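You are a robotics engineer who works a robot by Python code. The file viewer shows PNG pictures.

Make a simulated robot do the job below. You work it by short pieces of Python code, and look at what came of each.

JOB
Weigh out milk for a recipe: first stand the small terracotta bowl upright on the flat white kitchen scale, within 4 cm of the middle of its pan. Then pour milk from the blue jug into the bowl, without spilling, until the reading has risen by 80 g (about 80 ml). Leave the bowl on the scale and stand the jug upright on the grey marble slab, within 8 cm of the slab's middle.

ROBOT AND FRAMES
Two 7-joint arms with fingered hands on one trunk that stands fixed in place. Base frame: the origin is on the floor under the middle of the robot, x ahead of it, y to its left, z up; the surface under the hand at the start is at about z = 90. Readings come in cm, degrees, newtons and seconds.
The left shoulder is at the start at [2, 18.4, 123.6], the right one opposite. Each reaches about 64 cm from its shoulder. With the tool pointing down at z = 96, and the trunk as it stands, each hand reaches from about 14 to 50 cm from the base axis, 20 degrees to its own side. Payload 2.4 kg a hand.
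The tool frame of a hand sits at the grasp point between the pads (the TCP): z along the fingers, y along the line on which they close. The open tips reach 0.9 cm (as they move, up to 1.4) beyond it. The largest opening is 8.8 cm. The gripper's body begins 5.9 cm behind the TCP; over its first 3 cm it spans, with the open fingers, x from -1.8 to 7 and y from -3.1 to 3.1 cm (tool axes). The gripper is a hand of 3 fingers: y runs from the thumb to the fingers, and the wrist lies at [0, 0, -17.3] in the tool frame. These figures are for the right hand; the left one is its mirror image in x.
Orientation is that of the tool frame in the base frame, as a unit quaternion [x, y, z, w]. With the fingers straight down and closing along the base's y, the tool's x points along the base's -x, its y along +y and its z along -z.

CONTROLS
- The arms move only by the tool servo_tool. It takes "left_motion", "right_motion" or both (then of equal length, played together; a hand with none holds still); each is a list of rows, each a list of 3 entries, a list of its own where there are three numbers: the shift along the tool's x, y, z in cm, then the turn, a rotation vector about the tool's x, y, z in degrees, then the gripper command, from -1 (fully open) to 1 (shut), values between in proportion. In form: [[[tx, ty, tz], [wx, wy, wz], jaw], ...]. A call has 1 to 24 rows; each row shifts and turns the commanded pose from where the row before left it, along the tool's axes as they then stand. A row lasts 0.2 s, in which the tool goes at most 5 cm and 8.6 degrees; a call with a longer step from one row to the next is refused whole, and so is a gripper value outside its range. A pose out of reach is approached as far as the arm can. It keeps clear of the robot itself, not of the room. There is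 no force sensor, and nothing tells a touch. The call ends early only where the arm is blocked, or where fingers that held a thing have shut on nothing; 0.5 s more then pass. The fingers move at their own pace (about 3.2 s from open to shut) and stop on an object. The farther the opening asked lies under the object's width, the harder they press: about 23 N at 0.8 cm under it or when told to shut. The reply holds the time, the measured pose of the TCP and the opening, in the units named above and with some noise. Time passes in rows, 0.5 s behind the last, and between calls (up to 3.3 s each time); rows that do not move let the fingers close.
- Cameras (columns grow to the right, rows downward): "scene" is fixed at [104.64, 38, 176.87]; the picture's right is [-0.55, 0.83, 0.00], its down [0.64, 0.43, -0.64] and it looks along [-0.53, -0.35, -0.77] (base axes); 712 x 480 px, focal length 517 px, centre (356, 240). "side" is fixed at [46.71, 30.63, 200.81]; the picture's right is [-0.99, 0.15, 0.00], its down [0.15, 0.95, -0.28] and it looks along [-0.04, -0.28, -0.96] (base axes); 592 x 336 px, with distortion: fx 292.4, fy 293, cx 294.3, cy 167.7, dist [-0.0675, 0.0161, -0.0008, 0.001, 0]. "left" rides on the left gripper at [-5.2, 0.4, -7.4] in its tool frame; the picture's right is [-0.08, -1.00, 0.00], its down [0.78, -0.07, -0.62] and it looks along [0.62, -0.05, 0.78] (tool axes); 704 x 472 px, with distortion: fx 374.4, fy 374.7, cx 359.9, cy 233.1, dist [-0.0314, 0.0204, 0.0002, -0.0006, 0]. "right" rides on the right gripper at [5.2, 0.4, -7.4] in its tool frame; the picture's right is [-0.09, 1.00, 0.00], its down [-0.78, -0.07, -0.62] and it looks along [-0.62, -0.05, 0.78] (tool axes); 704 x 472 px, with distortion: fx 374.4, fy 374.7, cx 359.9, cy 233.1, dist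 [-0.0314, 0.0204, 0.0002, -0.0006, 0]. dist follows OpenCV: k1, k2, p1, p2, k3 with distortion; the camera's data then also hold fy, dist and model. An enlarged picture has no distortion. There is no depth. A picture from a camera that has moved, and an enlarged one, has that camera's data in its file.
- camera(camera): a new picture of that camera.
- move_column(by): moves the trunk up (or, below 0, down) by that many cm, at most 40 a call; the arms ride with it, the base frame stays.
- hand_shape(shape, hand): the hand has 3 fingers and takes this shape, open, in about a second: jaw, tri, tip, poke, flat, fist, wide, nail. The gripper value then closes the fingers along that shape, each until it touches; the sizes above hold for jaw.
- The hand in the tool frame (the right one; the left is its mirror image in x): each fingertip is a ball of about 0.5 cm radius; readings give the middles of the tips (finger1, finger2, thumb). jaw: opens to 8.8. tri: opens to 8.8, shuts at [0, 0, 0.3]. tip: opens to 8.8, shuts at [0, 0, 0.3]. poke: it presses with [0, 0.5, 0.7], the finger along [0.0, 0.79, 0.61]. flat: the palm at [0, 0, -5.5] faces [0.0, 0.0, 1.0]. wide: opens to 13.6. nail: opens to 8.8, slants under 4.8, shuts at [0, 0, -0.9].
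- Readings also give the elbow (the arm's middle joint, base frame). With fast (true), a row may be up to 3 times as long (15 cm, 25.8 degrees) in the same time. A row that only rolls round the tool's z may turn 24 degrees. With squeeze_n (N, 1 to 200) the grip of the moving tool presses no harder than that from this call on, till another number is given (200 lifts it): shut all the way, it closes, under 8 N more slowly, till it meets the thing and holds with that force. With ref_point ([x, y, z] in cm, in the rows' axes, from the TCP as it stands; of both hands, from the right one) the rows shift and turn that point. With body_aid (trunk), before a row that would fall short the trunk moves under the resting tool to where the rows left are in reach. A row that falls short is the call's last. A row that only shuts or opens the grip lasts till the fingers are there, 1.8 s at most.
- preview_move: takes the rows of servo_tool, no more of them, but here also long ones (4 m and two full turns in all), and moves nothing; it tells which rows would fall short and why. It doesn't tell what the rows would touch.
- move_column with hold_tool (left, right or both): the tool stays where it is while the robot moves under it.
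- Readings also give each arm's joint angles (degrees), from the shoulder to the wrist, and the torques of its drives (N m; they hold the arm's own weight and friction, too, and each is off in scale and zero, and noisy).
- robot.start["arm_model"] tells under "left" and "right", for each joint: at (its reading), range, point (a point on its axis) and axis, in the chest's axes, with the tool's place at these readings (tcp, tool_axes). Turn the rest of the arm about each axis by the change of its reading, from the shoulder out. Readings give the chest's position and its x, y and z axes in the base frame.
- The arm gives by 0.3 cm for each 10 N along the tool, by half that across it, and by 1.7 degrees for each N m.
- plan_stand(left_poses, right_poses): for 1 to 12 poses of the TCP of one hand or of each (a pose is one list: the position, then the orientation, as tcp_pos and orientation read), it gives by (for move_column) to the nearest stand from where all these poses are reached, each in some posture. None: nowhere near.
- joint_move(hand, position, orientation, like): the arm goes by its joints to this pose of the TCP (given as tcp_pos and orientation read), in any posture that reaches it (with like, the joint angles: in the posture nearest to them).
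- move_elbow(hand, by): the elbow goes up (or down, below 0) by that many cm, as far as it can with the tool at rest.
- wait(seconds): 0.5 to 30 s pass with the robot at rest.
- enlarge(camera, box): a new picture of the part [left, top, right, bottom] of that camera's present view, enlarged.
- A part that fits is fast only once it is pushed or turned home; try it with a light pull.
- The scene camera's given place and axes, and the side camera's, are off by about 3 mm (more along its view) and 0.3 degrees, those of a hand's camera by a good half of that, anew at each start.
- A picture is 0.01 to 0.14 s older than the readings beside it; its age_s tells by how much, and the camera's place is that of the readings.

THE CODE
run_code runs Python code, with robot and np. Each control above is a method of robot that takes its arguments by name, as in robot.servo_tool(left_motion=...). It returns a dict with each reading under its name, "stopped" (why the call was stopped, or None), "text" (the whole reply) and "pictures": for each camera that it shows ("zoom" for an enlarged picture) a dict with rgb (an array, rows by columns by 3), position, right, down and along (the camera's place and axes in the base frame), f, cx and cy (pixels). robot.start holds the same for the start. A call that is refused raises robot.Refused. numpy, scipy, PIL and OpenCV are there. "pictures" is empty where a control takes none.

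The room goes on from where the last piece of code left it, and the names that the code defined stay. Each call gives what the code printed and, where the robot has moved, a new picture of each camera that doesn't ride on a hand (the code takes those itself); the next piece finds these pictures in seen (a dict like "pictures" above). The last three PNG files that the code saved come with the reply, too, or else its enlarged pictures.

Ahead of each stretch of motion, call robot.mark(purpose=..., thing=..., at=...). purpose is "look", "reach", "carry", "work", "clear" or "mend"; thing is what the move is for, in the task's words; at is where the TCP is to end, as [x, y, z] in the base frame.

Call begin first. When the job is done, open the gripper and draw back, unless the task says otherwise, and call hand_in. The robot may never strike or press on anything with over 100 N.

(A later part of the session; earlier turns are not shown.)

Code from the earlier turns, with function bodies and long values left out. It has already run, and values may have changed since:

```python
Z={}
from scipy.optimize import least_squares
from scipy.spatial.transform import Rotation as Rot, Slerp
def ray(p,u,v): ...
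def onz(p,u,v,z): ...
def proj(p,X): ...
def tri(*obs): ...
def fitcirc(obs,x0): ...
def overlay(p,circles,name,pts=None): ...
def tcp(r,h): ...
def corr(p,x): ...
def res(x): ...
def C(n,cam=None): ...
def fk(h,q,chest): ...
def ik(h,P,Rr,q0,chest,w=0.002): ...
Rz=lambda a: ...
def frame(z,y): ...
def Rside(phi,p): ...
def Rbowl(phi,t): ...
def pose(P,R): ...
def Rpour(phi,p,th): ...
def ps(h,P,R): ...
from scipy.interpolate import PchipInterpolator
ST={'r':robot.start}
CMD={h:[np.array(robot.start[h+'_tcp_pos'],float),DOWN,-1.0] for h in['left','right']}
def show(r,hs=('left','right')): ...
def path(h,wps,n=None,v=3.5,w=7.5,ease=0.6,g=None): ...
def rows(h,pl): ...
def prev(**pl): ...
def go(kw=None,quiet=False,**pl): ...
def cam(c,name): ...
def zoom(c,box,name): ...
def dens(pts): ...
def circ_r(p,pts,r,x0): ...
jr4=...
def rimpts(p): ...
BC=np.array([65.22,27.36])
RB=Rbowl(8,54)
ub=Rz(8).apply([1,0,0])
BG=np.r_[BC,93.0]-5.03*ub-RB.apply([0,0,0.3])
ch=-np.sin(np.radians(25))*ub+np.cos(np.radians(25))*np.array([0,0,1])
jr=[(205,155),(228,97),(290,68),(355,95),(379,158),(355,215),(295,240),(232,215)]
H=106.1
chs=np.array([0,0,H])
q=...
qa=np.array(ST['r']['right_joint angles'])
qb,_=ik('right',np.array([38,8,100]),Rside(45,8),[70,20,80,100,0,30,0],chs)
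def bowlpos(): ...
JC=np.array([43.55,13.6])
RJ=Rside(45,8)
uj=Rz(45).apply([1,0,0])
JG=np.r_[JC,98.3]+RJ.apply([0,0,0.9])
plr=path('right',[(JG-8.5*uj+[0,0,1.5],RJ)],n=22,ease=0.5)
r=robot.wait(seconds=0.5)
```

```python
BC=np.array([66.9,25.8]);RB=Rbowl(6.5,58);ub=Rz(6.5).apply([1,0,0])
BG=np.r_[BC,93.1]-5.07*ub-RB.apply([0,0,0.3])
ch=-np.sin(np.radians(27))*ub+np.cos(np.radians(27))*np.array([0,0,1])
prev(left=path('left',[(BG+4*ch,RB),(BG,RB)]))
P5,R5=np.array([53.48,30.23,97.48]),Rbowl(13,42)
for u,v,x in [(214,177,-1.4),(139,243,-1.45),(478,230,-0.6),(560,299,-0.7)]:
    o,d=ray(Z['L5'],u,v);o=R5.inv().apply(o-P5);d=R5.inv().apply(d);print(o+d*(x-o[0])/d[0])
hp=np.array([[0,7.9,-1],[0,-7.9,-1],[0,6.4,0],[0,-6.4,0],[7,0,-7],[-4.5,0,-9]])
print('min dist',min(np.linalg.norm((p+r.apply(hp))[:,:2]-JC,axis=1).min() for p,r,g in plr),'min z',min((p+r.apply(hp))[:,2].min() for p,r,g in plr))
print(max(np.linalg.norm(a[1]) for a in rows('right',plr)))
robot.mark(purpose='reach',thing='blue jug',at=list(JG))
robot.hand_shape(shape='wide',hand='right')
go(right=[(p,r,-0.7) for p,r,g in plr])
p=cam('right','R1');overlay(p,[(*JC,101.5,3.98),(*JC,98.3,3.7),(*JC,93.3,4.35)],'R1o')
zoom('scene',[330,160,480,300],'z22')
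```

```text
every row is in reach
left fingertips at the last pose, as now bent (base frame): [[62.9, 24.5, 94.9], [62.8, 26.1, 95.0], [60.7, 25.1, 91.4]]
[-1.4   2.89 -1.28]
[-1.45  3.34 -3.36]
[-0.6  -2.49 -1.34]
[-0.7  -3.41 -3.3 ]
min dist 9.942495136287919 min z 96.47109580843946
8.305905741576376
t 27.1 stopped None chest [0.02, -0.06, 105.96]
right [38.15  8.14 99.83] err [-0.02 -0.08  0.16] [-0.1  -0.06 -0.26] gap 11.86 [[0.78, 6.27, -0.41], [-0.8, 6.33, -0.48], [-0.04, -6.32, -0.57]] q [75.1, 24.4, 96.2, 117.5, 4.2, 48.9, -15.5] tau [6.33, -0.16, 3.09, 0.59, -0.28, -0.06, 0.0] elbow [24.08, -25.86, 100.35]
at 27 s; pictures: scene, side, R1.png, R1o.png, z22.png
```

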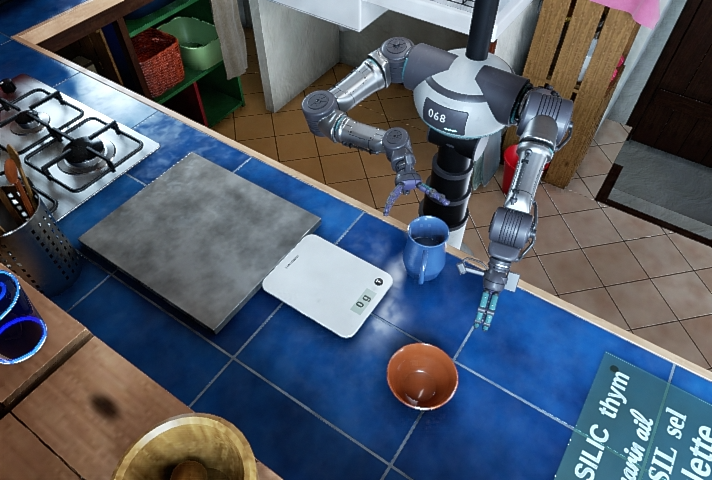

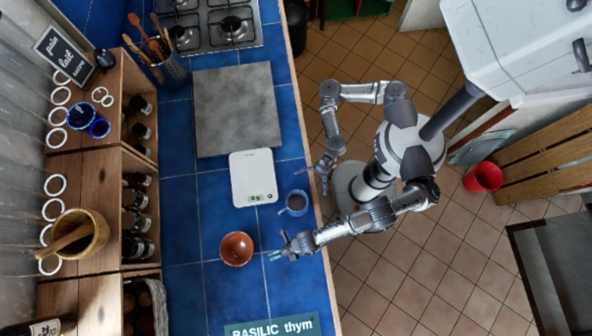

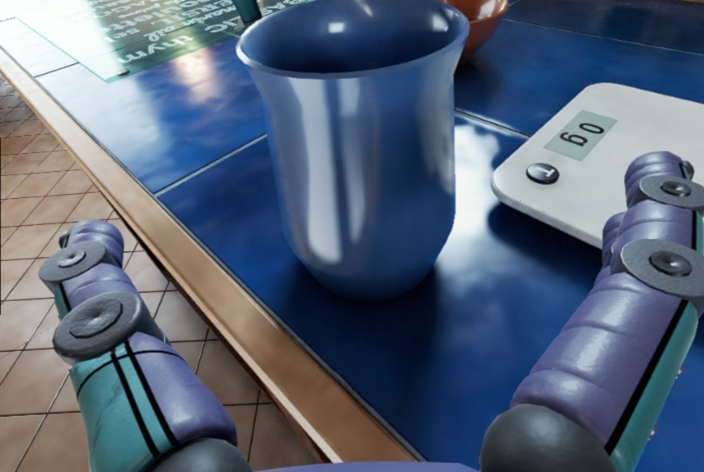

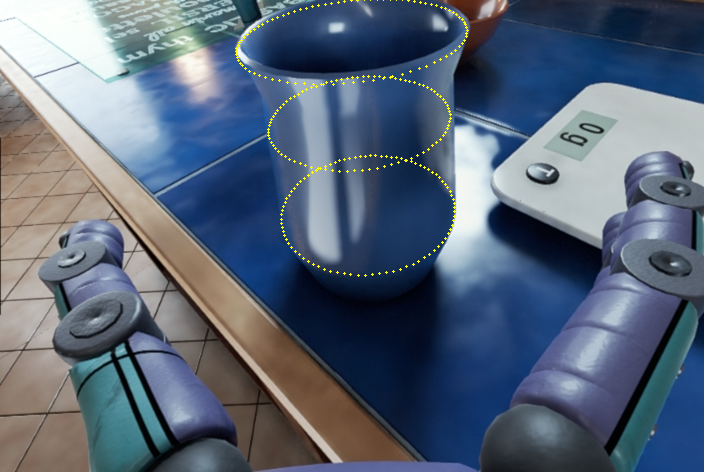

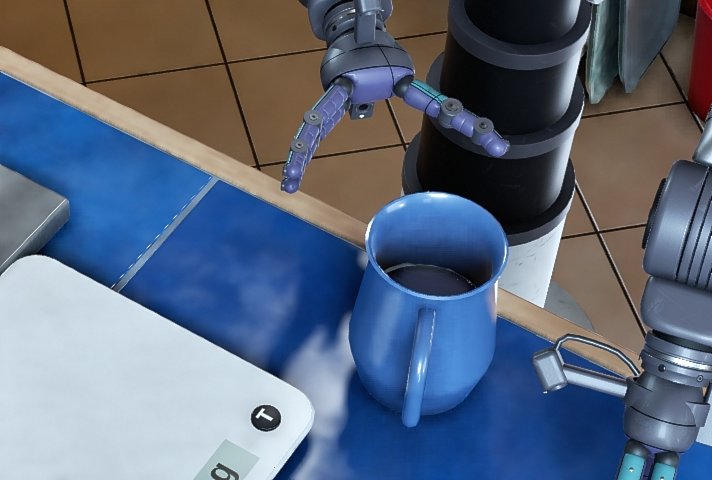

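```python
sl=dens([(247,72),(258,88),(264,104),(268,130),(273,165),(279,200),(285,235),(297,258),(318,282),(345,297),(375,301)]);sr=dens([(461,55),(455,72),(453,90),(454,120),(455,160),(456,200),(453,225),(442,250),(425,277),(403,295),(375,301)])
for z in np.arange(90,101.1,0.5):
    print(z,[round(float(min(np.linalg.norm(onz(Z['R1'],u,v,z)[:2]-JC) for u,v in s_)),2) for s_ in (sl,sr)])
JG=np.r_[JC,98.45]+RJ.apply([0,0,0.9])
pl=path('right',[(JG,RJ)],n=6,g=-0.55,ease=1)
pl+=[(JG,RJ,1.0)]
go(right=pl)
cam('right','R2')
zoom('scene',[370,180,480,295],'z23')
zoom('side',[265,165,340,225],'z24')
```

```text
90.0 [3.41, 3.5]
90.5 [3.65, 3.71]
91.0 [3.86, 3.86]
91.5 [3.99, 4.0]
92.0 [4.13, 4.14]
92.5 [4.21, 4.24]
93.0 [4.27, 4.34]
93.5 [4.24, 4.35]
94.0 [4.18, 4.35]
94.5 [4.13, 4.3]
95.0 [4.08, 4.24]
95.5 [4.02, 4.18]
96.0 [3.97, 4.13]
96.5 [3.92, 4.07]
97.0 [3.86, 4.01]
97.5 [3.79, 3.96]
98.0 [3.73, 3.9]
98.5 [3.66, 3.83]
99.0 [3.61, 3.77]
99.5 [3.55, 3.72]
100.0 [3.56, 3.73]
100.5 [3.62, 3.8]
101.0 [3.79, 3.93]
t 31.3 stopped None chest [0.03, -0.05, 105.96]
right [44.3  14.22 98.43] err [ 0.12 -0.01  0.11] [-0.18 -0.1  -0.33] gap 6.59 [[0.83, 3.4, 0.36], [-0.85, 3.64, 0.36], [0.01, -4.13, 0.27]] q [76.5, 7.7, 94.7, 87.7, 3.4, 35.7, -15.3] tau [6.56, -1.04, 2.56, 0.38, -0.04, -0.05, -0.01] elbow [25.54, -19.14, 100.79]
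at 31 s; pictures: scene, side, R2.png, z23.png, z24.png
```

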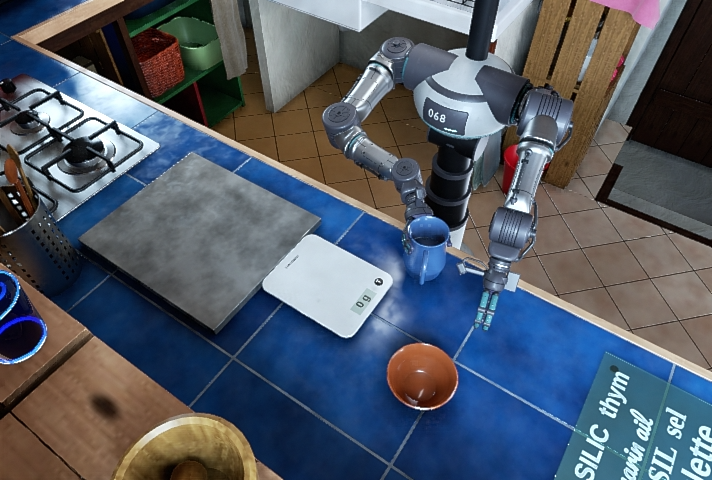

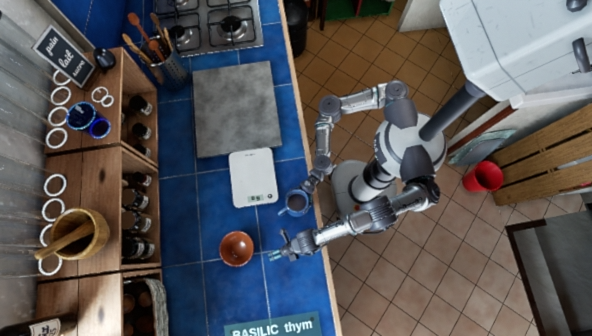

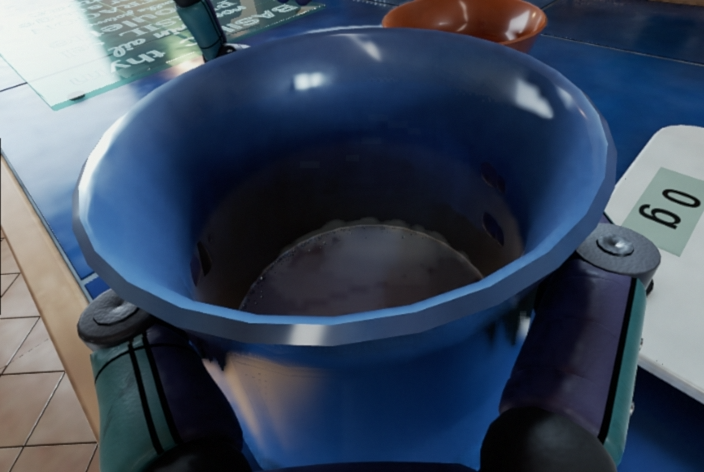

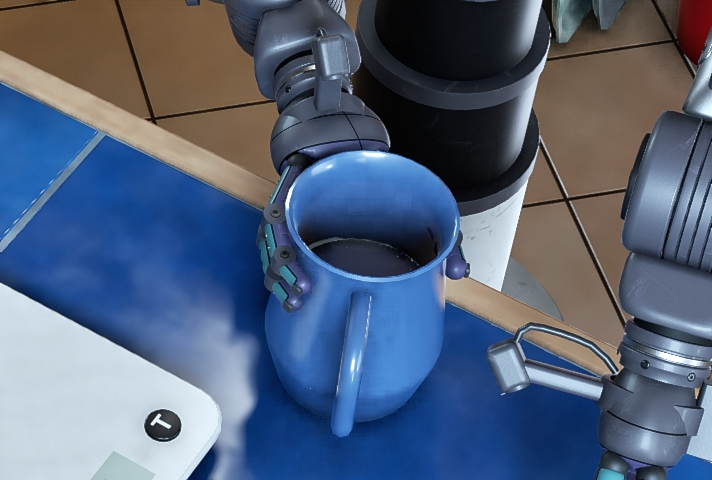

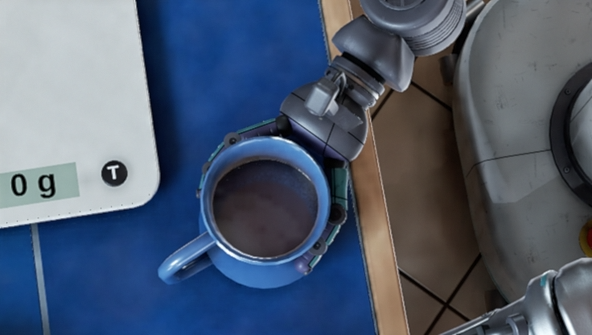

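```python
JW=np.array([57,-16,104.]);PHI=10
robot.mark(purpose='carry',thing='blue jug',at=list(JW))
n=22
plr=path('right',[(JG+[0,-0.3,3.0],RJ),(JG+[0.8,-4,5.3],Rside(41,8)),(JW,Rside(PHI,8))],n=n,v=1.5,ease=0.9)
pll=path('left',[(BG+4.2*ch,RB)],n=10,g=0.66,ease=1)
pll=[tuple(CMD['left'])]*(n-10)+pll
prev(left=pll,right=plr)
go(left=pll,right=plr)
cam('right','R3')
print(bowlpos())
p=cam('left','L6');overlay(p,[(*BC,95.12,5.98),(*BC,93.1,5.2)],'L6o')
cam('right','R3')
zoom('scene',[380,280,500,415],'z25')
```

```text
every row is in reach
left fingertips at the last pose, as now bent (base frame): [[61.0, 24.3, 98.7], [60.9, 25.9, 98.8], [58.8, 24.9, 95.2]]
right fingertips at the last pose, as now bent (base frame): [[58.1, -19.3, 104.8], [57.9, -19.5, 103.2], [56.6, -11.9, 104.0]]
t 37.0 stopped None chest [0.19, -0.01, 106.11]
left [59.6  24.92 97.  ] err [-0.12 -0.06 -0.  ] [-0.17  0.25 -0.19] gap 2.17 [[-0.83, 1.62, 0.25], [0.82, 1.63, 0.43], [0.0, -1.65, 0.34]] q [116.6, 6.4, -1.9, 54.6, -5.3, -4.0, 4.4] tau [7.67, -0.17, 0.37, -1.66, 0.07, 0.3, 0.05] elbow [24.12, 21.32, 114.45]
right [ 57.01 -16.19 104.15] err [ 0.01 -0.19  0.15] [ 0.22 -0.01  0.07] gap 6.48 [[0.83, 3.4, 0.36], [-0.85, 3.64, 0.36], [0.01, -4.13, 0.27]] q [85.5, 40.1, 98.2, 82.3, 17.5, 34.0, -20.6] tau [10.44, -0.33, 5.07, 0.12, -0.59, -0.4, 0.02] elbow [21.84, -31.59, 104.96]
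(array([66.91, 25.81, 95.15,  5.99]), np.float64(0.07))
at 37 s; pictures: scene, side, L6o.png, R3.png, z25.png
```

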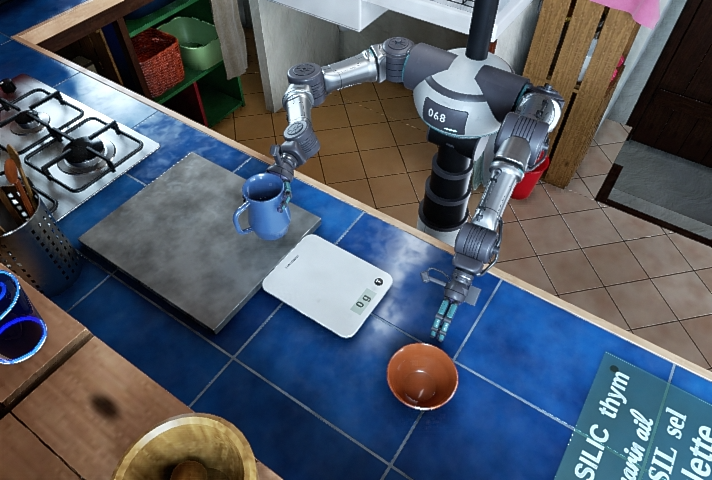

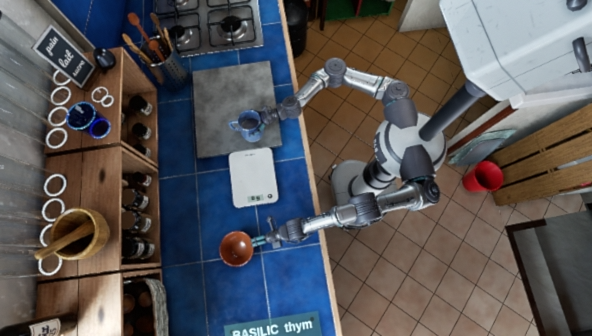

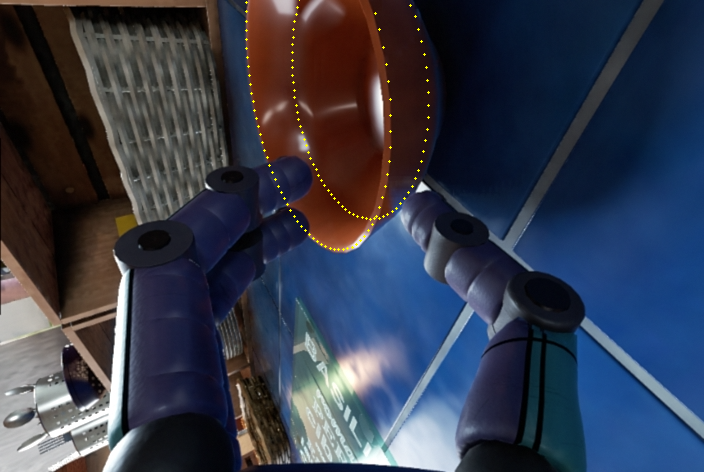

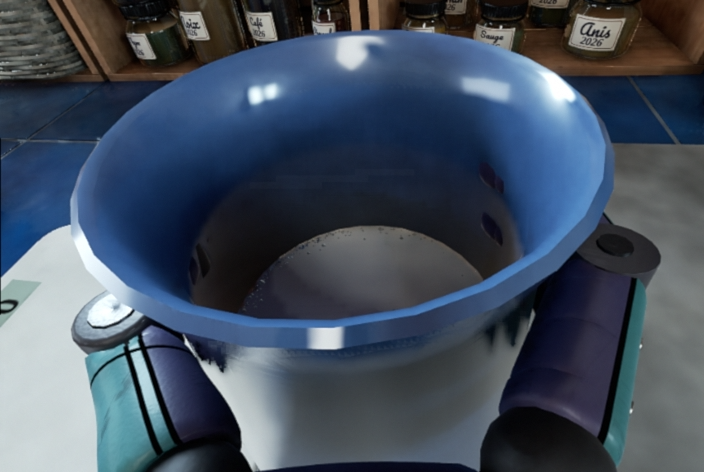

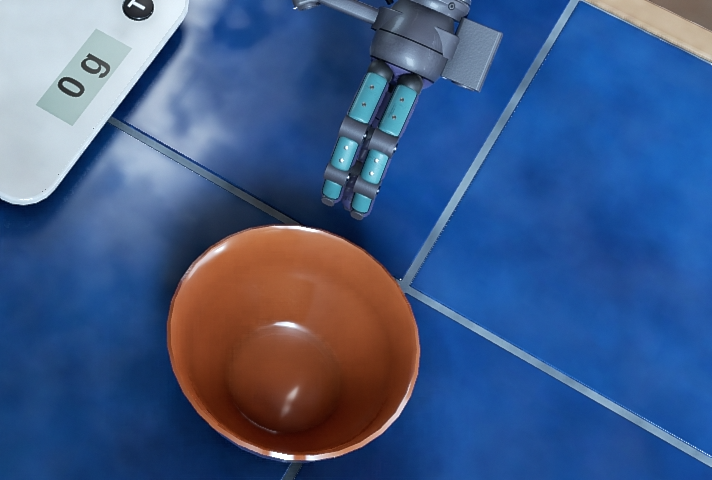

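```python
robot.mark(purpose='reach',thing='small terracotta bowl',at=list(BG))
pl=path('left',[(BG,RB)],n=5,g=0.66,ease=1)
pl+=[(BG,RB,0.66),(BG,RB,1.0)]
go(left=pl)
p=cam('left','L7');overlay(p,[(*BC,95.12,5.98),(*BC,93.1,5.2)],'L7o')
zoom('scene',[380,280,500,415],'z26')
```

```text
t 40.2 stopped None chest [0.2, -0.0, 106.12]
left [61.65 25.14 93.3 ] err [ 0.04 -0.06  0.04] [ 0.05  0.11 -0.07] gap 0.15 [[-0.83, 0.68, 0.26], [0.82, 0.64, 0.34], [-0.04, -0.36, 0.25]] q [102.9, 6.9, 0.3, 36.2, -5.4, -8.8, 3.6] tau [9.27, -0.17, 0.4, -2.42, 0.09, 0.65, 0.05] elbow [25.5, 21.25, 108.92]
at 40 s; pictures: scene, side, L7.png, L7o.png, z26.png
```

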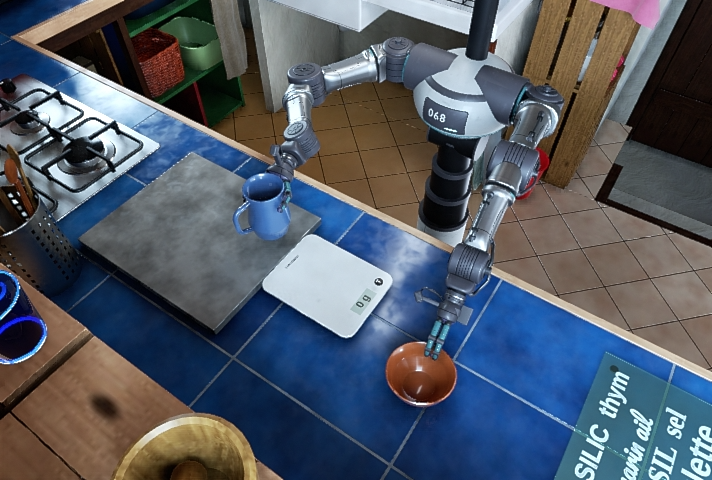

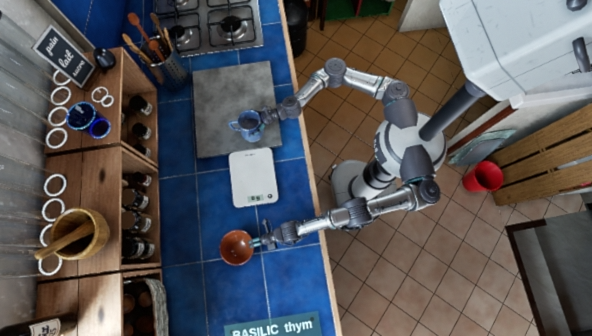

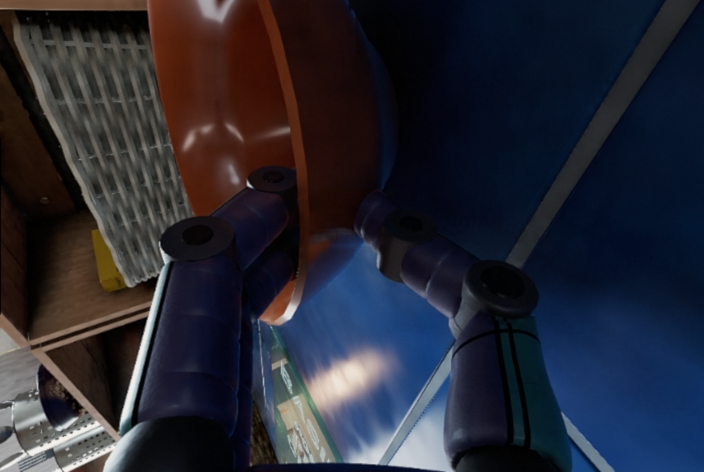

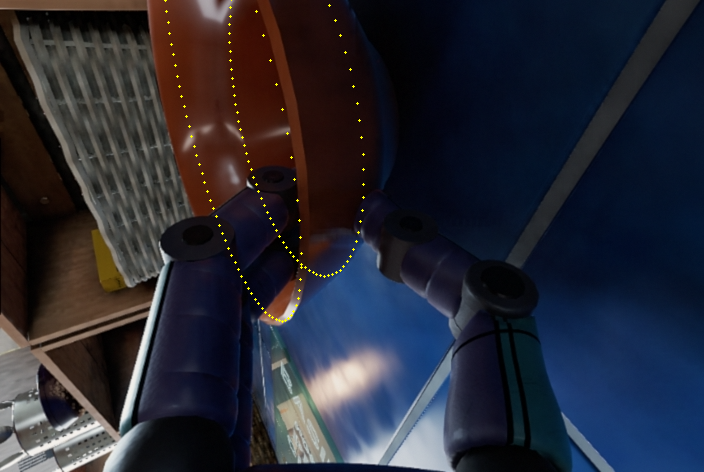

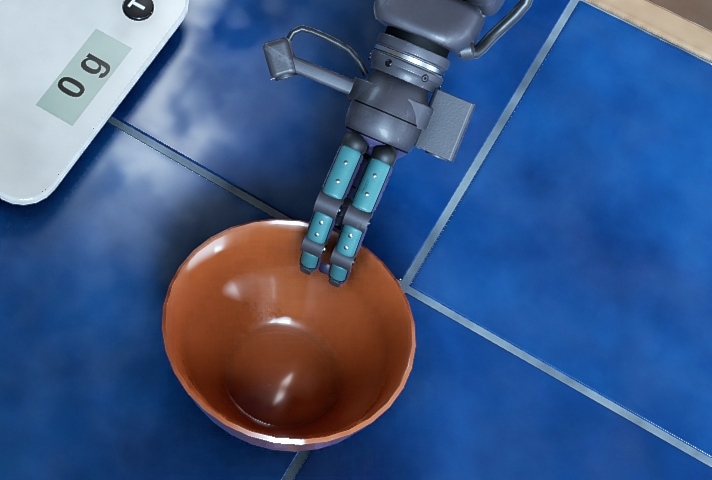

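```python
SC=np.array([58.4,-0.8]);RP=Rbowl(-18,58);up=Rz(-18).apply([1,0,0])
BP=np.r_[SC,95.25]-5.3*up
robot.mark(purpose='carry',thing='small terracotta bowl',at=list(BP))
pl=path('left',[(BG+[-0.5,-0.3,3],RB),(BG+[-2,-5,5.5],Rbowl(2,58)),(BP+[0.8,3,3.2],Rbowl(-15,58)),(BP+[0,0,2.0],RP)],n=18,v=1.5,ease=0.9)
prev(left=pl+[(BP,RP,1.0)])
go(left=pl)
cam('left','L8')
zoom('scene',[270,210,400,345],'z27')
zoom('side',[215,135,300,215],'z28')
```

```text
every row is in reach
left fingertips at the last pose, as now bent (base frame): [[53.6, -0.1, 95.8], [54.0, 1.4, 95.7], [53.2, 0.8, 94.9]]
t 44.1 stopped None chest [0.2, -0.02, 106.12]
left [53.24  0.73 97.35] err [-0.12 -0.11  0.1 ] [-0.13  0.16  0.15] gap 0.1 [[-0.83, 0.68, 0.26], [0.82, 0.64, 0.34], [-0.04, -0.36, 0.25]] q [129.1, -16.9, 9.9, 76.1, -2.8, 6.7, 6.0] tau [7.16, 1.98, 0.15, -2.11, 0.04, 0.69, 0.06] elbow [21.2, 10.93, 118.41]
at 44 s; pictures: scene, side, L8.png, z27.png, z28.png
```

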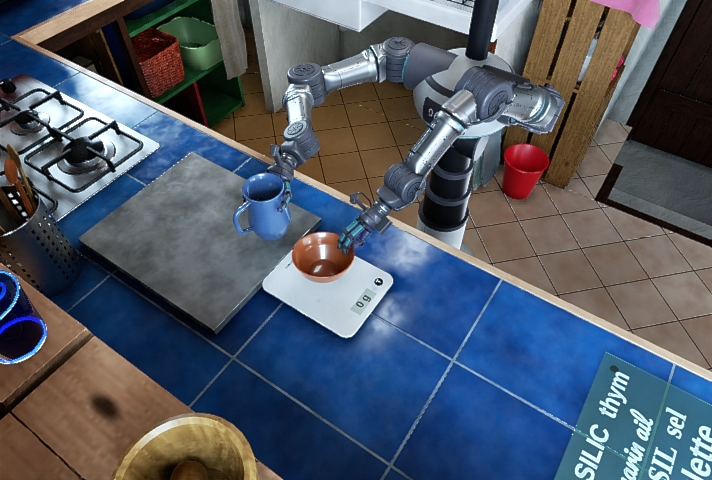

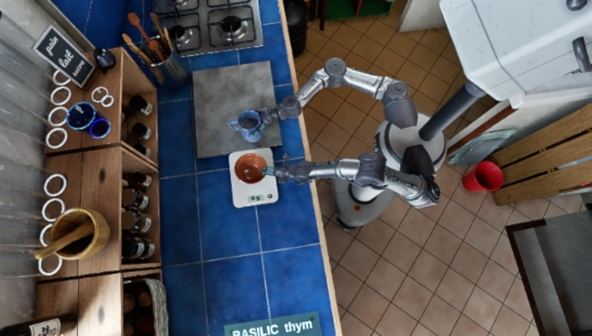

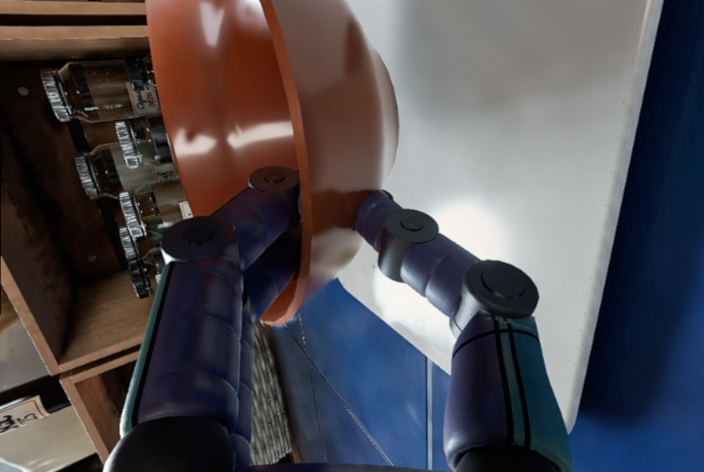

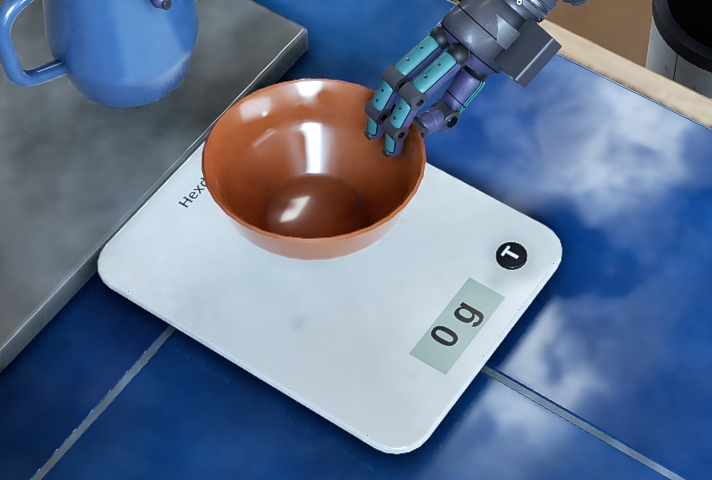

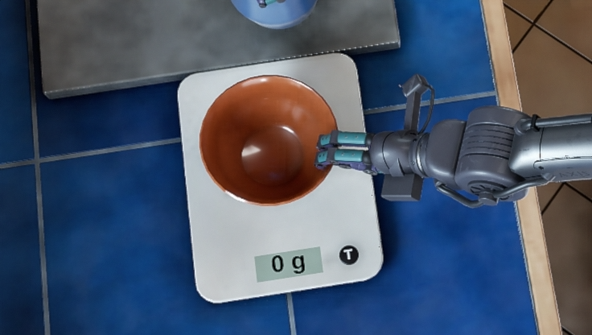

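```python
def circ3(obs,r,x0,R0=Rot.identity()):
    def nrm(x):return R0.apply(Rot.from_rotvec(np.radians([x[3],x[4],0])).apply([0,0,1]))
    def f(x):
        n=nrm(x);o_=[]
        for p,pts in obs:
            for u,v in pts:
                o,d=ray(p,u,v);X=o+d*((x[:3]-o)@n)/(d@n);e=(X-x[:3]);t=np.cross(n,e);m=np.cross(t,d);m/=np.linalg.norm(m)
                o_.append((np.linalg.norm(e)-r)*abs(m@e)/np.linalg.norm(e))
        return o_
    s=least_squares(f,list(x0)+[0,0]);return s.x[:3],nrm(s.x),np.abs(s.fun).max()
c_,n_,e_=circ3([(C('z27'),[(202,160),(215,120),(255,90),(310,78),(360,87),(426,160),(412,198),(370,229),(315,240),(255,230),(215,198)]),(C('z28'),[(199,140),(218,97),(268,75),(315,92),(320,184),(270,205),(220,188)])],5.98,[58,-1,99])
print(c_,n_,e_,np.degrees(np.arccos(n_[2])))
Pm,Rm=tcp(ST['r'],'left')
ax=np.cross(n_,[0,0,1]);Rc=Rot.from_rotvec(ax/np.linalg.norm(ax)*np.arccos(n_[2]))
off=Rc.apply(c_-Pm);print(off)
RP2=Rc*RP;BP2=np.r_[SC,97.1]-off;print(BP2,RP2.apply([0,0,1]))
```

```text
[58.02 -1.02 99.84] [-0.11 -0.03  0.99] 0.10745125397419734 6.502611964269027
[ 5.02 -1.69  2.  ]
[53.38  0.89 95.1 ] [ 0.74 -0.28 -0.61]
at 44 s; pictures: none, as the robot has not moved
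```

```python
robot.mark(purpose='carry',thing='small terracotta bowl',at=list(BP2))
go(left=path('left',[(BP2,RP2)],n=6,ease=1))
cam('left','L9')
zoom('scene',[270,210,400,345],'z27')
```

```text
t 45.6 stopped None chest [0.2, -0.01, 106.12]
left [53.26  0.89 95.23] err [-0.12  0.    0.13] [-0.19  0.2   0.17] gap 0.13 [[-0.83, 0.68, 0.26], [0.79, 0.46, 0.24], [-0.04, -0.36, 0.25]] q [125.1, -13.6, 12.7, 71.8, -4.1, 0.5, 5.2] tau [7.39, 1.95, 0.64, -2.26, 0.01, 0.56, 0.03] elbow [22.5, 12.35, 117.14]
at 46 s; pictures: scene, side, L9.png, z27.png
```

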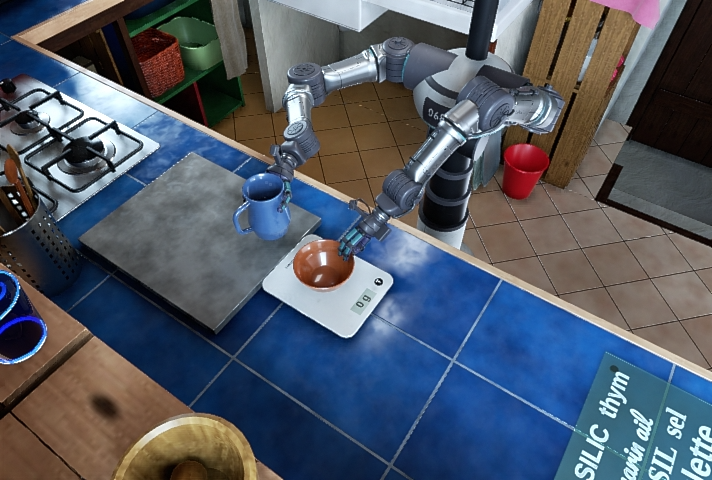

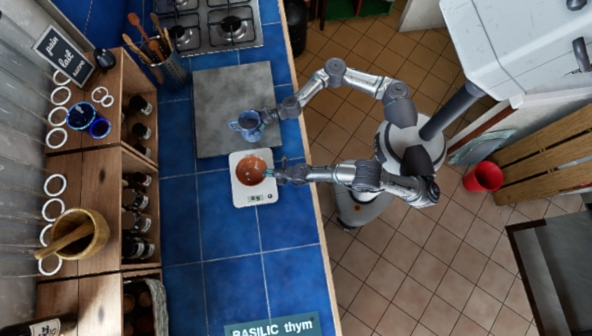

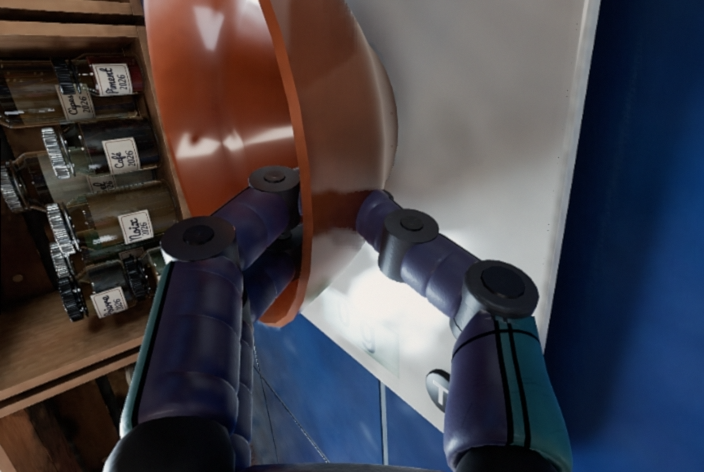

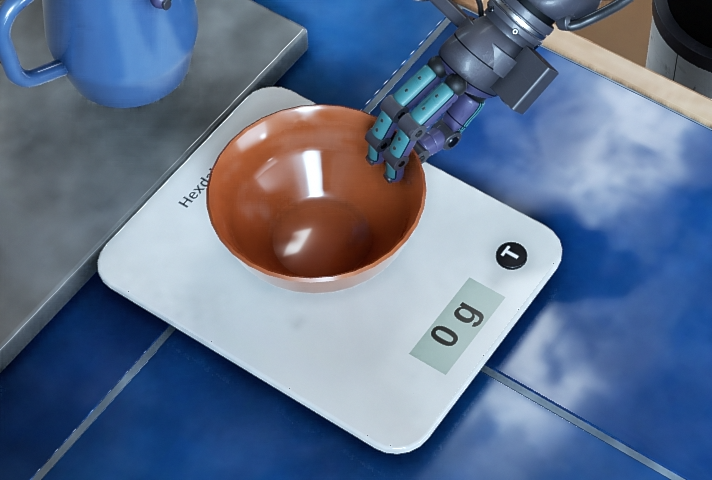

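```python
LREST=np.array([41,20,107.])
robot.mark(purpose='clear',thing='small terracotta bowl',at=list(LREST))
P0=BP2+[0,0,-0.1]
go(left=[(P0,RP2,1.0),(P0,RP2,0.62)])
cam('left','L10')
zoom('scene',[270,210,400,345],'z27')
```

```text
t 47.3 stopped None chest [0.18, -0.01, 106.12]
left [53.25  0.84 95.17] err [-0.13 -0.05  0.17] [0.23 0.31 0.09] gap 2.69 [[-0.74, 1.8, 0.33], [0.68, 1.91, 0.31], [0.06, -1.77, 0.22]] q [124.9, -13.9, 12.4, 71.5, -4.1, 0.1, 5.3] tau [6.65, 1.42, 0.48, -1.47, 0.06, 0.3, 0.05] elbow [22.39, 12.3, 117.35]
at 47 s; pictures: scene, side, L10.png, z27.png
```

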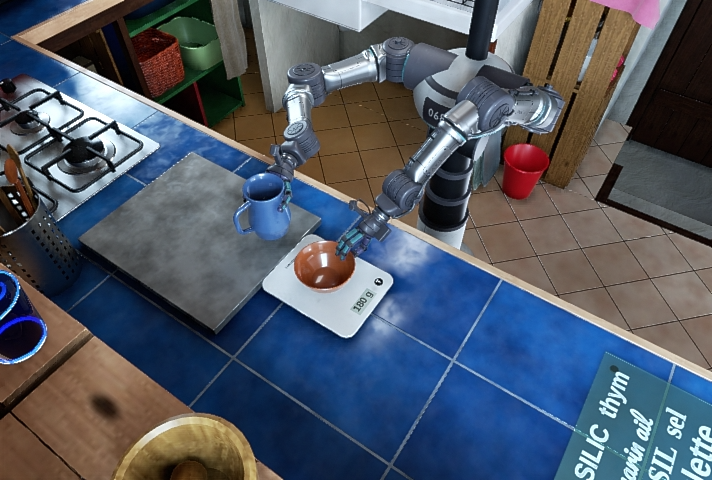

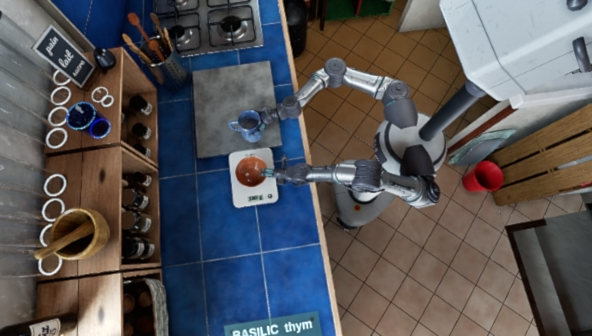

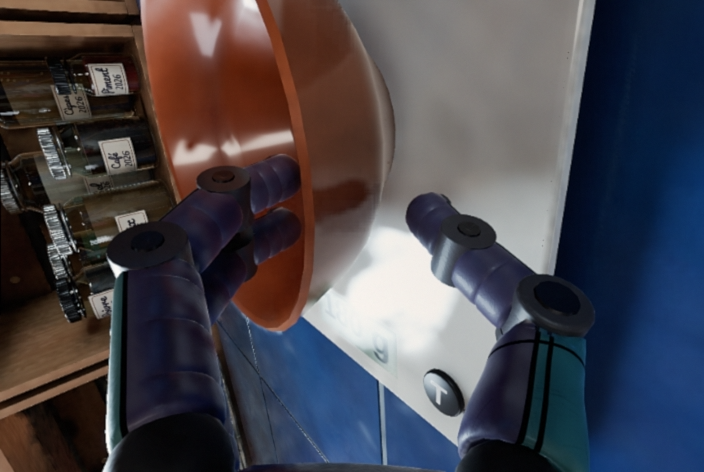

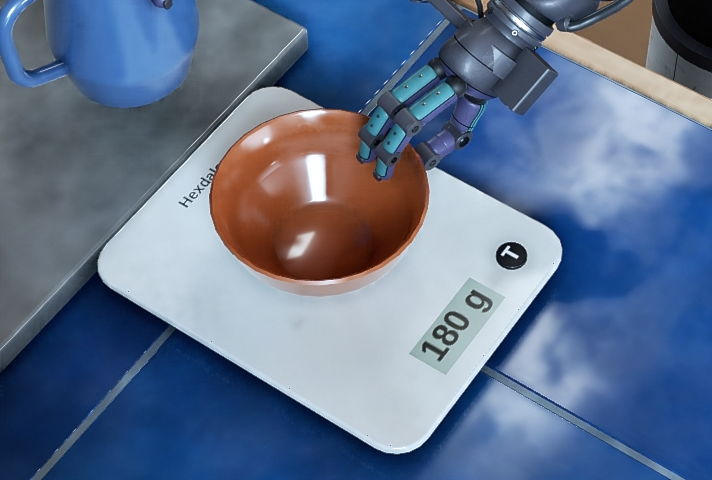

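```python
chp=-np.sin(np.radians(25))*up+np.cos(np.radians(25))*np.array([0,0,1])
pl=path('left',[(P0+4.5*chp,RP2),(LREST,Rbowl(0,50))],n=12,v=2,ease=1)
pl=[(p,r,0.62 if p[2]<101.5 else -0.3) for p,r,g in pl]
for p,r,g in pl:print(p,g)
prev(left=pl)
go(left=pl)
zoom('scene',[270,210,400,345],'z27')
zoom('side',[215,135,300,215],'z28')
cam('right','R4');show(ST['r'],['right'])
```

```text
[53.17  0.91 95.55] 0.62
[52.58  1.05 97.06] 0.62
[51.67  1.43 98.94] 0.62
[ 50.47   2.16 100.49] 0.62
[ 49.08   3.55 102.14] -0.3
[ 47.58   5.62 103.71] -0.3
[ 46.03   8.31 105.04] -0.3
[ 44.52  11.39 106.03] -0.3
[ 43.15  14.53 106.63] -0.3
[ 42.03  17.3  106.92] -0.3
[ 41.28  19.26 106.99] -0.3
[ 41.  20. 107.] -0.3
every row is in reach
left fingertips at the last pose, as now bent (base frame): [[42.3, 19.2, 108.3], [42.3, 20.8, 108.4], [39.9, 20.0, 105.6]]
t 51.9 stopped None chest [0.18, -0.0, 106.07]
left [ 40.92  19.92 107.14] err [-0.08 -0.08  0.14] [ 0.14  0.06 -0.11] gap 8.69 [[-0.86, 4.92, 0.32], [0.89, 4.97, 0.32], [-0.03, -4.98, 0.28]] q [148.9, 51.2, 48.2, 117.4, -102.1, -56.6, 67.7] tau [4.15, -2.05, 2.73, -0.89, -0.03, 0.1, 0.02] elbow [11.91, 35.57, 119.12]
t 51.9 stopped None chest [0.18, -0.0, 106.07]
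right [ 57.   -16.18 104.17] err [ 0.   -0.18  0.17] [ 0.22 -0.08  0.07] gap 6.42 [[0.83, 3.24, 0.41], [-0.86, 3.51, 0.37], [-0.02, -4.14, 0.34]] q [85.6, 40.0, 98.1, 82.2, 17.6, 34.1, -20.6] tau [10.12, 0.0, 5.04, 0.36, -0.54, -0.34, 0.0] elbow [21.98, -31.64, 104.96]
at 52 s; pictures: scene, side, z27.png, z28.png, R4.png
```

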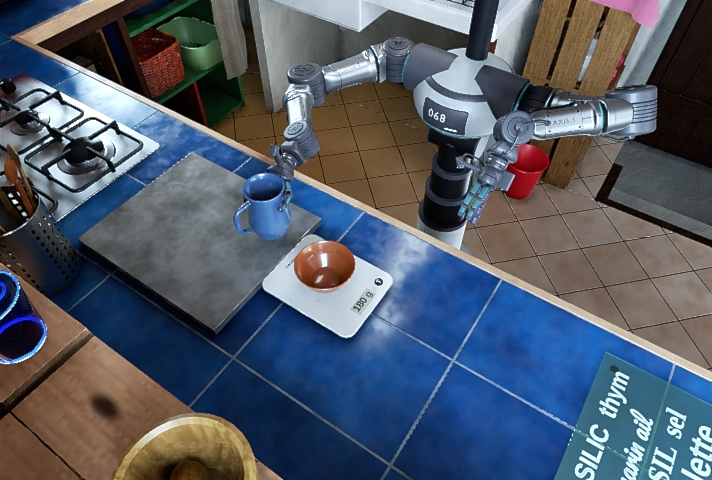

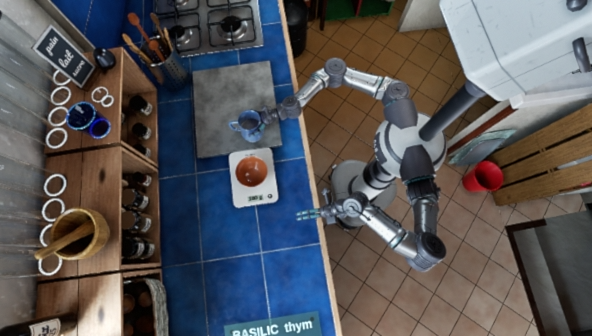

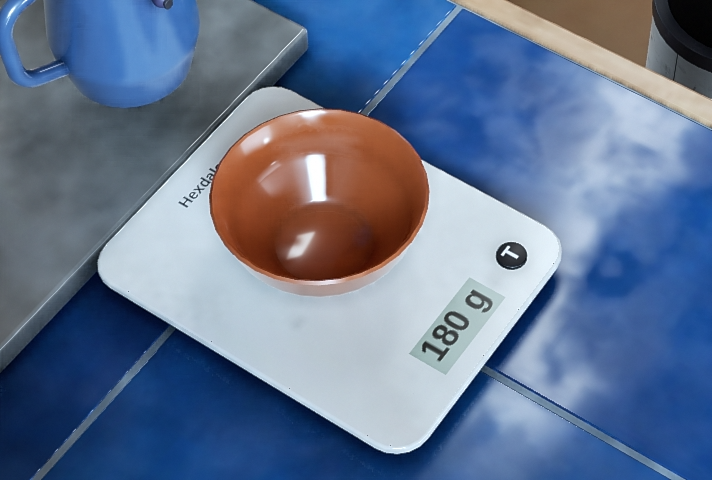

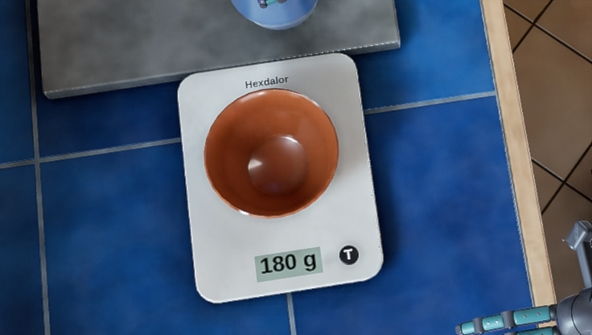

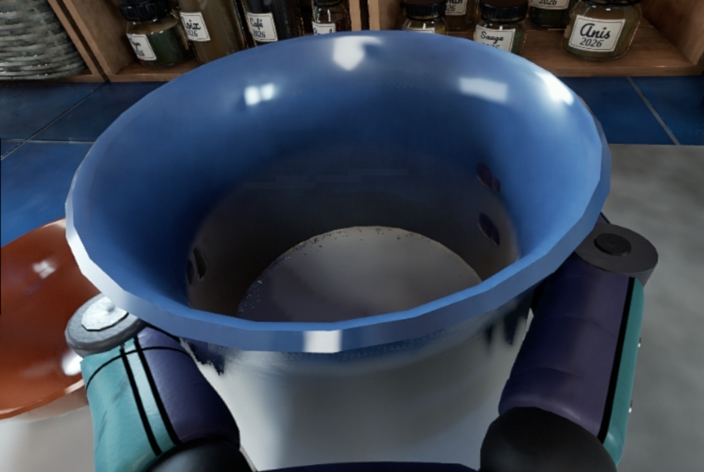

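```python
print('bowl',fitcirc([(C('z27'),[(210,190),(222,150),(262,119),(315,109),(365,117),(410,148),(429,195),(415,238),(372,271),(320,282),(260,270),(222,235)]),(C('z28'),[(204,154),(222,111),(272,88),(320,106),(339,152),(320,198),(272,217),(224,199)])],[58,0,97,6]))
zoom('scene',[215,150,315,250],'z29');zoom('side',[222,100,282,150],'z30')
jrR4=[(65,215),(90,150),(150,92),(250,45),(350,30),(450,38),(540,70),(590,112),(611,170),(596,222),(540,280),(430,335),(320,352),(210,343),(120,298),(78,258)]
Pm,Rm=tcp(ST['r'],'right')
print(circ3([(Z['R4'],jrR4)],3.98,Pm+[-1,0,3]))
zs=np.array([0,0.4,0.9,1.4,1.9,2.4,2.9,3.4,3.9,4.9,5.9,6.9,7.9,8.9,9.4,9.9,10.4,10.9,11.4]);ro=np.array([3.45,3.68,3.86,4.0,4.13,4.23,4.3,4.3,4.27,4.16,4.05,3.93,3.81,3.69,3.63,3.64,3.71,3.86,3.98])
gx=np.arange(-4.4,4.41,0.06);gz=np.arange(0.48,11.4,0.06)
XX,ZZ=np.meshgrid(gx,gz);RI=np.interp(ZZ,zs,ro)-0.25;W=2*np.sqrt(np.clip(RI**2-XX**2,0,None))*0.06*0.06
def vol(th,head=0,neck=True):
    t=np.radians(th);hz=zs*np.cos(t)-(ro-0.22)*np.sin(t);lv=(hz[-6:].max() if neck else hz[-1])+head
    return W[ZZ*np.cos(t)-XX*np.sin(t)<lv].sum()
for d in [4.2,4.5,4.8]:print('V',d,W[ZZ<d].sum())
for th in range(54,90,2):print(th,round(vol(th)),round(vol(th,neck=False)),round(vol(th,0.2)))
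```

```text
bowl (array([58.21, -0.73, 97.08,  5.95]), np.float64(0.26))
(array([ 55.96, -16.18, 107.17]), array([-0.01, -0.03,  1.  ]), np.float64(0.032262061290732294))
V 4.2 176.27925627580674
V 4.5 191.1612432081556
V 4.8 205.79872812498644
54 259 259 274
56 242 242 257
58 223 223 238
60 204 204 219
62 185 185 200
64 166 166 181
66 148 148 163
68 131 131 145
70 114 114 128
72 98 98 111
74 83 83 95
76 70 68 81
78 58 55 69
80 47 43 58
82 37 31 47
84 28 21 38
86 21 13 29
88 14 6 22
at 52 s; pictures: z29.png, z30.png
```

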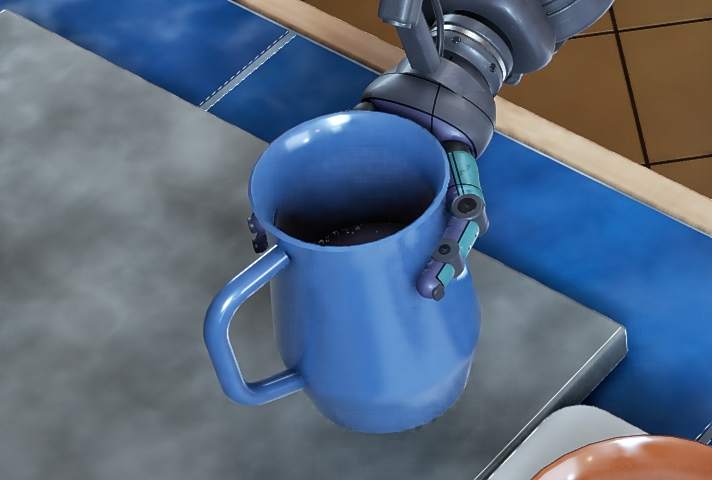

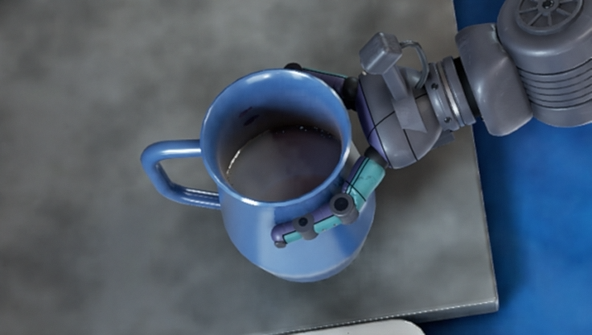

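```python
BS=np.array([58.25,-0.75]);BZ=97.1
c_,n_,_=circ3([(Z['R4'],jrR4),(C('z29'),[(248,190),(265,148),(305,121),(355,110),(405,119),(440,145),(449,178),(432,218),(390,244),(335,251),(285,240),(257,215)]),(C('z30'),[(201,138),(222,89),(278,68),(330,87),(352,135),(332,184),(277,205),(224,187)])],3.98,Pm+[-1,0,3]);print(c_,n_,_)
R0=Rside(PHI,8);lf=Rz(PHI).apply([0,1,0]);fw=Rz(PHI).apply([1,0,0])
cw=np.array([55.96,-16.15,107.17])
c_t=Rm.inv().apply(cw-Pm);lip_t=Rm.inv().apply(cw+3.98*lf-Pm);print(c_t,lip_t)
a=np.linspace(0,2*np.pi,48,endpoint=False);zz=np.arange(0,11.41,0.3)
jug_t=np.vstack([c_t+R0.inv().apply(np.stack([r*np.cos(a),r*np.sin(a),0*a+z-11.4],1)) for z,r in zip(zz,np.interp(zz,zs,ro))])
th_t=np.vstack([np.linspace(p,q,8) for p,q in [([0,-4.2,0.3],[0,-4.4,-1.35]),([0,-4.4,-1.35],[0,-4.15,-3.5]),([0,-4.15,-3.5],[0,-1.9,-6.2])]])
a2=np.linspace(0,2*np.pi,120);rimb=np.stack([BS[0]+5.9*np.cos(a2),BS[1]+5.9*np.sin(a2),0*a2+BZ],1)
from scipy.spatial.distance import cdist
def clear(P,R):
    J=P+R.apply(jug_t);T=P+R.apply(th_t)
    return round(cdist(J,rimb).min()-0.1,2),round(cdist(T,rimb).min()-0.85,2),round(J[:,2].min()-92.2,2),round((P+R.apply([0,0,-17.3]))[2],1)
TH=[0,20,40,52,60,66,72,80];LB=[-11.5,-8.0,-4.5,-2.9,-2.3,-2.2,-2.2,-2.2];LZ=[107.1,105.9,103.4,101.7,100.7,100.3,100.0,99.7];LX=[-4.9,-3.0,-0.8,0,0,0,0,0]
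def pp(th,dz=0):
    L=np.r_[BS,float(PchipInterpolator(TH,LZ)(th))+dz]+lf*float(PchipInterpolator(TH,LB)(th))+fw*float(PchipInterpolator(TH,LX)(th))
    R=Rpour(PHI,8,th);return L-R.apply(lip_t),R
d=CMD['right'][0]+R0.apply(lip_t)-np.r_[BS,0];LB[0]=d@lf;LX[0]=d@fw;LZ[0]=d[2];print(d@lf,d@fw,d[2])
for th in [0,10,20,30,40,46,52,56,60,63,66,69,72,76]:
    P,R=pp(th);print(th,P,clear(P,R))
prev(right=[(*pp(th),1.0) for th in np.arange(5,80,5)])
```

```text
[ 55.86 -16.21 107.3 ] [ 0.01 -0.01  1.  ] 0.16016930608284466
[ 2.83 -0.22 -1.42] [ 2.82 -4.2  -1.41]
-10.599050399365106 -4.886567164618773 106.98699710844892
0 [ 57. -16. 104.] (np.float64(5.23), np.float64(7.81), np.float64(3.4), np.float64(106.4))
10 [ 57.76 -15.11 104.37] (np.float64(5.21), np.float64(7.0), np.float64(3.27), np.float64(106.7))
20 [ 58.54 -13.87 104.53] (np.float64(4.88), np.float64(5.96), np.float64(3.18), np.float64(106.8))
30 [ 59.4  -12.11 104.31] (np.float64(3.97), np.float64(4.56), np.float64(3.0), np.float64(106.4))
40 [ 60.13 -10.21 103.81] (np.float64(2.79), np.float64(3.17), np.float64(2.82), np.float64(105.7))
46 [ 60.48  -9.18 103.5 ] (np.float64(2.16), np.float64(2.5), np.float64(2.82), np.float64(105.2))
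52 [ 60.6   -8.3  103.17] (np.float64(1.64), np.float64(1.92), np.float64(2.91), np.float64(104.7))
56 [ 60.52  -7.82 102.97] (np.float64(1.36), np.float64(1.61), np.float64(3.03), np.float64(104.3))
60 [ 60.46  -7.46 102.85] (np.float64(1.21), np.float64(1.39), np.float64(3.27), np.float64(104.0))
63 [ 60.42  -7.27 102.87] (np.float64(1.26), np.float64(1.31), np.float64(3.57), np.float64(104.0))
66 [ 60.39  -7.11 102.92] (np.float64(1.34), np.float64(1.27), np.float64(3.92), np.float64(103.9))
69 [ 60.37  -6.97 102.99] (np.float64(1.45), np.float64(1.23), np.float64(4.29), np.float64(103.9))
72 [ 60.34  -6.82 103.07] (np.float64(1.57), np.float64(1.22), np.float64(4.68), np.float64(103.8))
76 [ 60.3   -6.6  103.19] (np.float64(1.73), np.float64(1.25), np.float64(5.2), np.float64(103.8))
every row is in reach
right fingertips at the last pose, as now bent (base frame): [[60.9, -6.7, 106.6], [60.9, -8.3, 106.4], [60.5, -5.6, 99.2]]
at 52 s; pictures: scene, side
```

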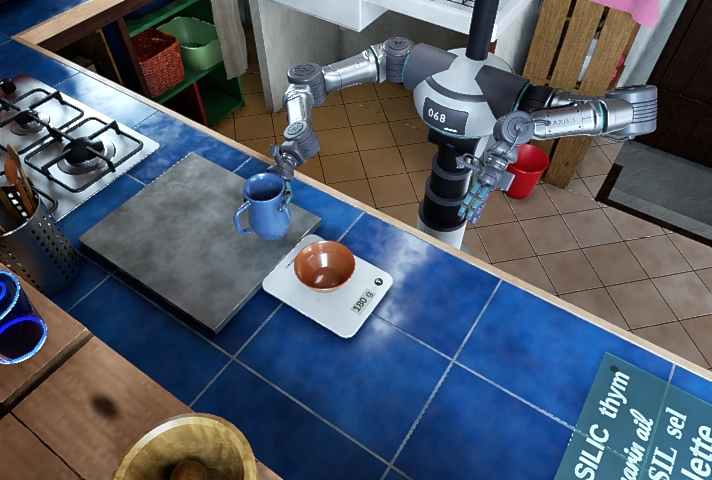

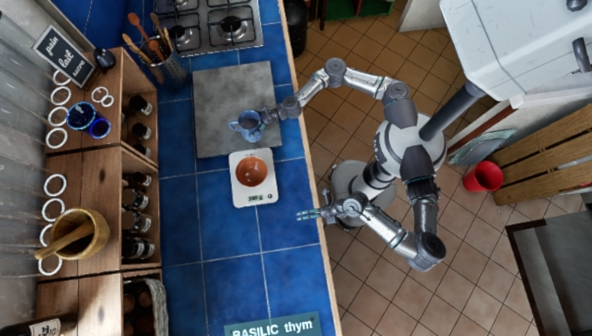

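```python
robot.mark(purpose='work',thing='blue jug',at=[float(a) for a in pp(70)[0]])
TILT=[0.0]
def tilt(to,n,ease=1.0,hold=0):
    u=np.arange(1,n+1)/n;u=(1-ease)*u+ease*(3*u**2-2*u**3)
    pl=[(*pp(TILT[0]+(to-TILT[0])*x),1.0) for x in u];pl+=[pl[-1]]*hold
    TILT[0]=to;return go(right=pl)
def look():
    cam('right','Rp');zoom('side',[215,130,300,212],'zs');zoom('scene',[255,185,395,325],'zp')
tilt(52,20)
look()
```

```text
t 56.4 stopped None chest [0.17, 0.01, 106.09]
right [ 60.64  -8.3  103.23] err [ 0.04 -0.    0.06] [-0.09  0.24  0.02] gap 6.38 [[0.89, 3.21, 0.42], [-0.81, 3.47, 0.36], [0.03, -4.33, 0.2]] q [93.3, 16.5, 79.8, 60.9, 7.4, 39.8, -48.2] tau [11.83, 0.26, 3.35, -1.0, -0.79, 0.12, -0.08] elbow [25.76, -23.0, 106.98]
at 57 s; pictures: scene, side, Rp.png, zs.png, zp.png
```

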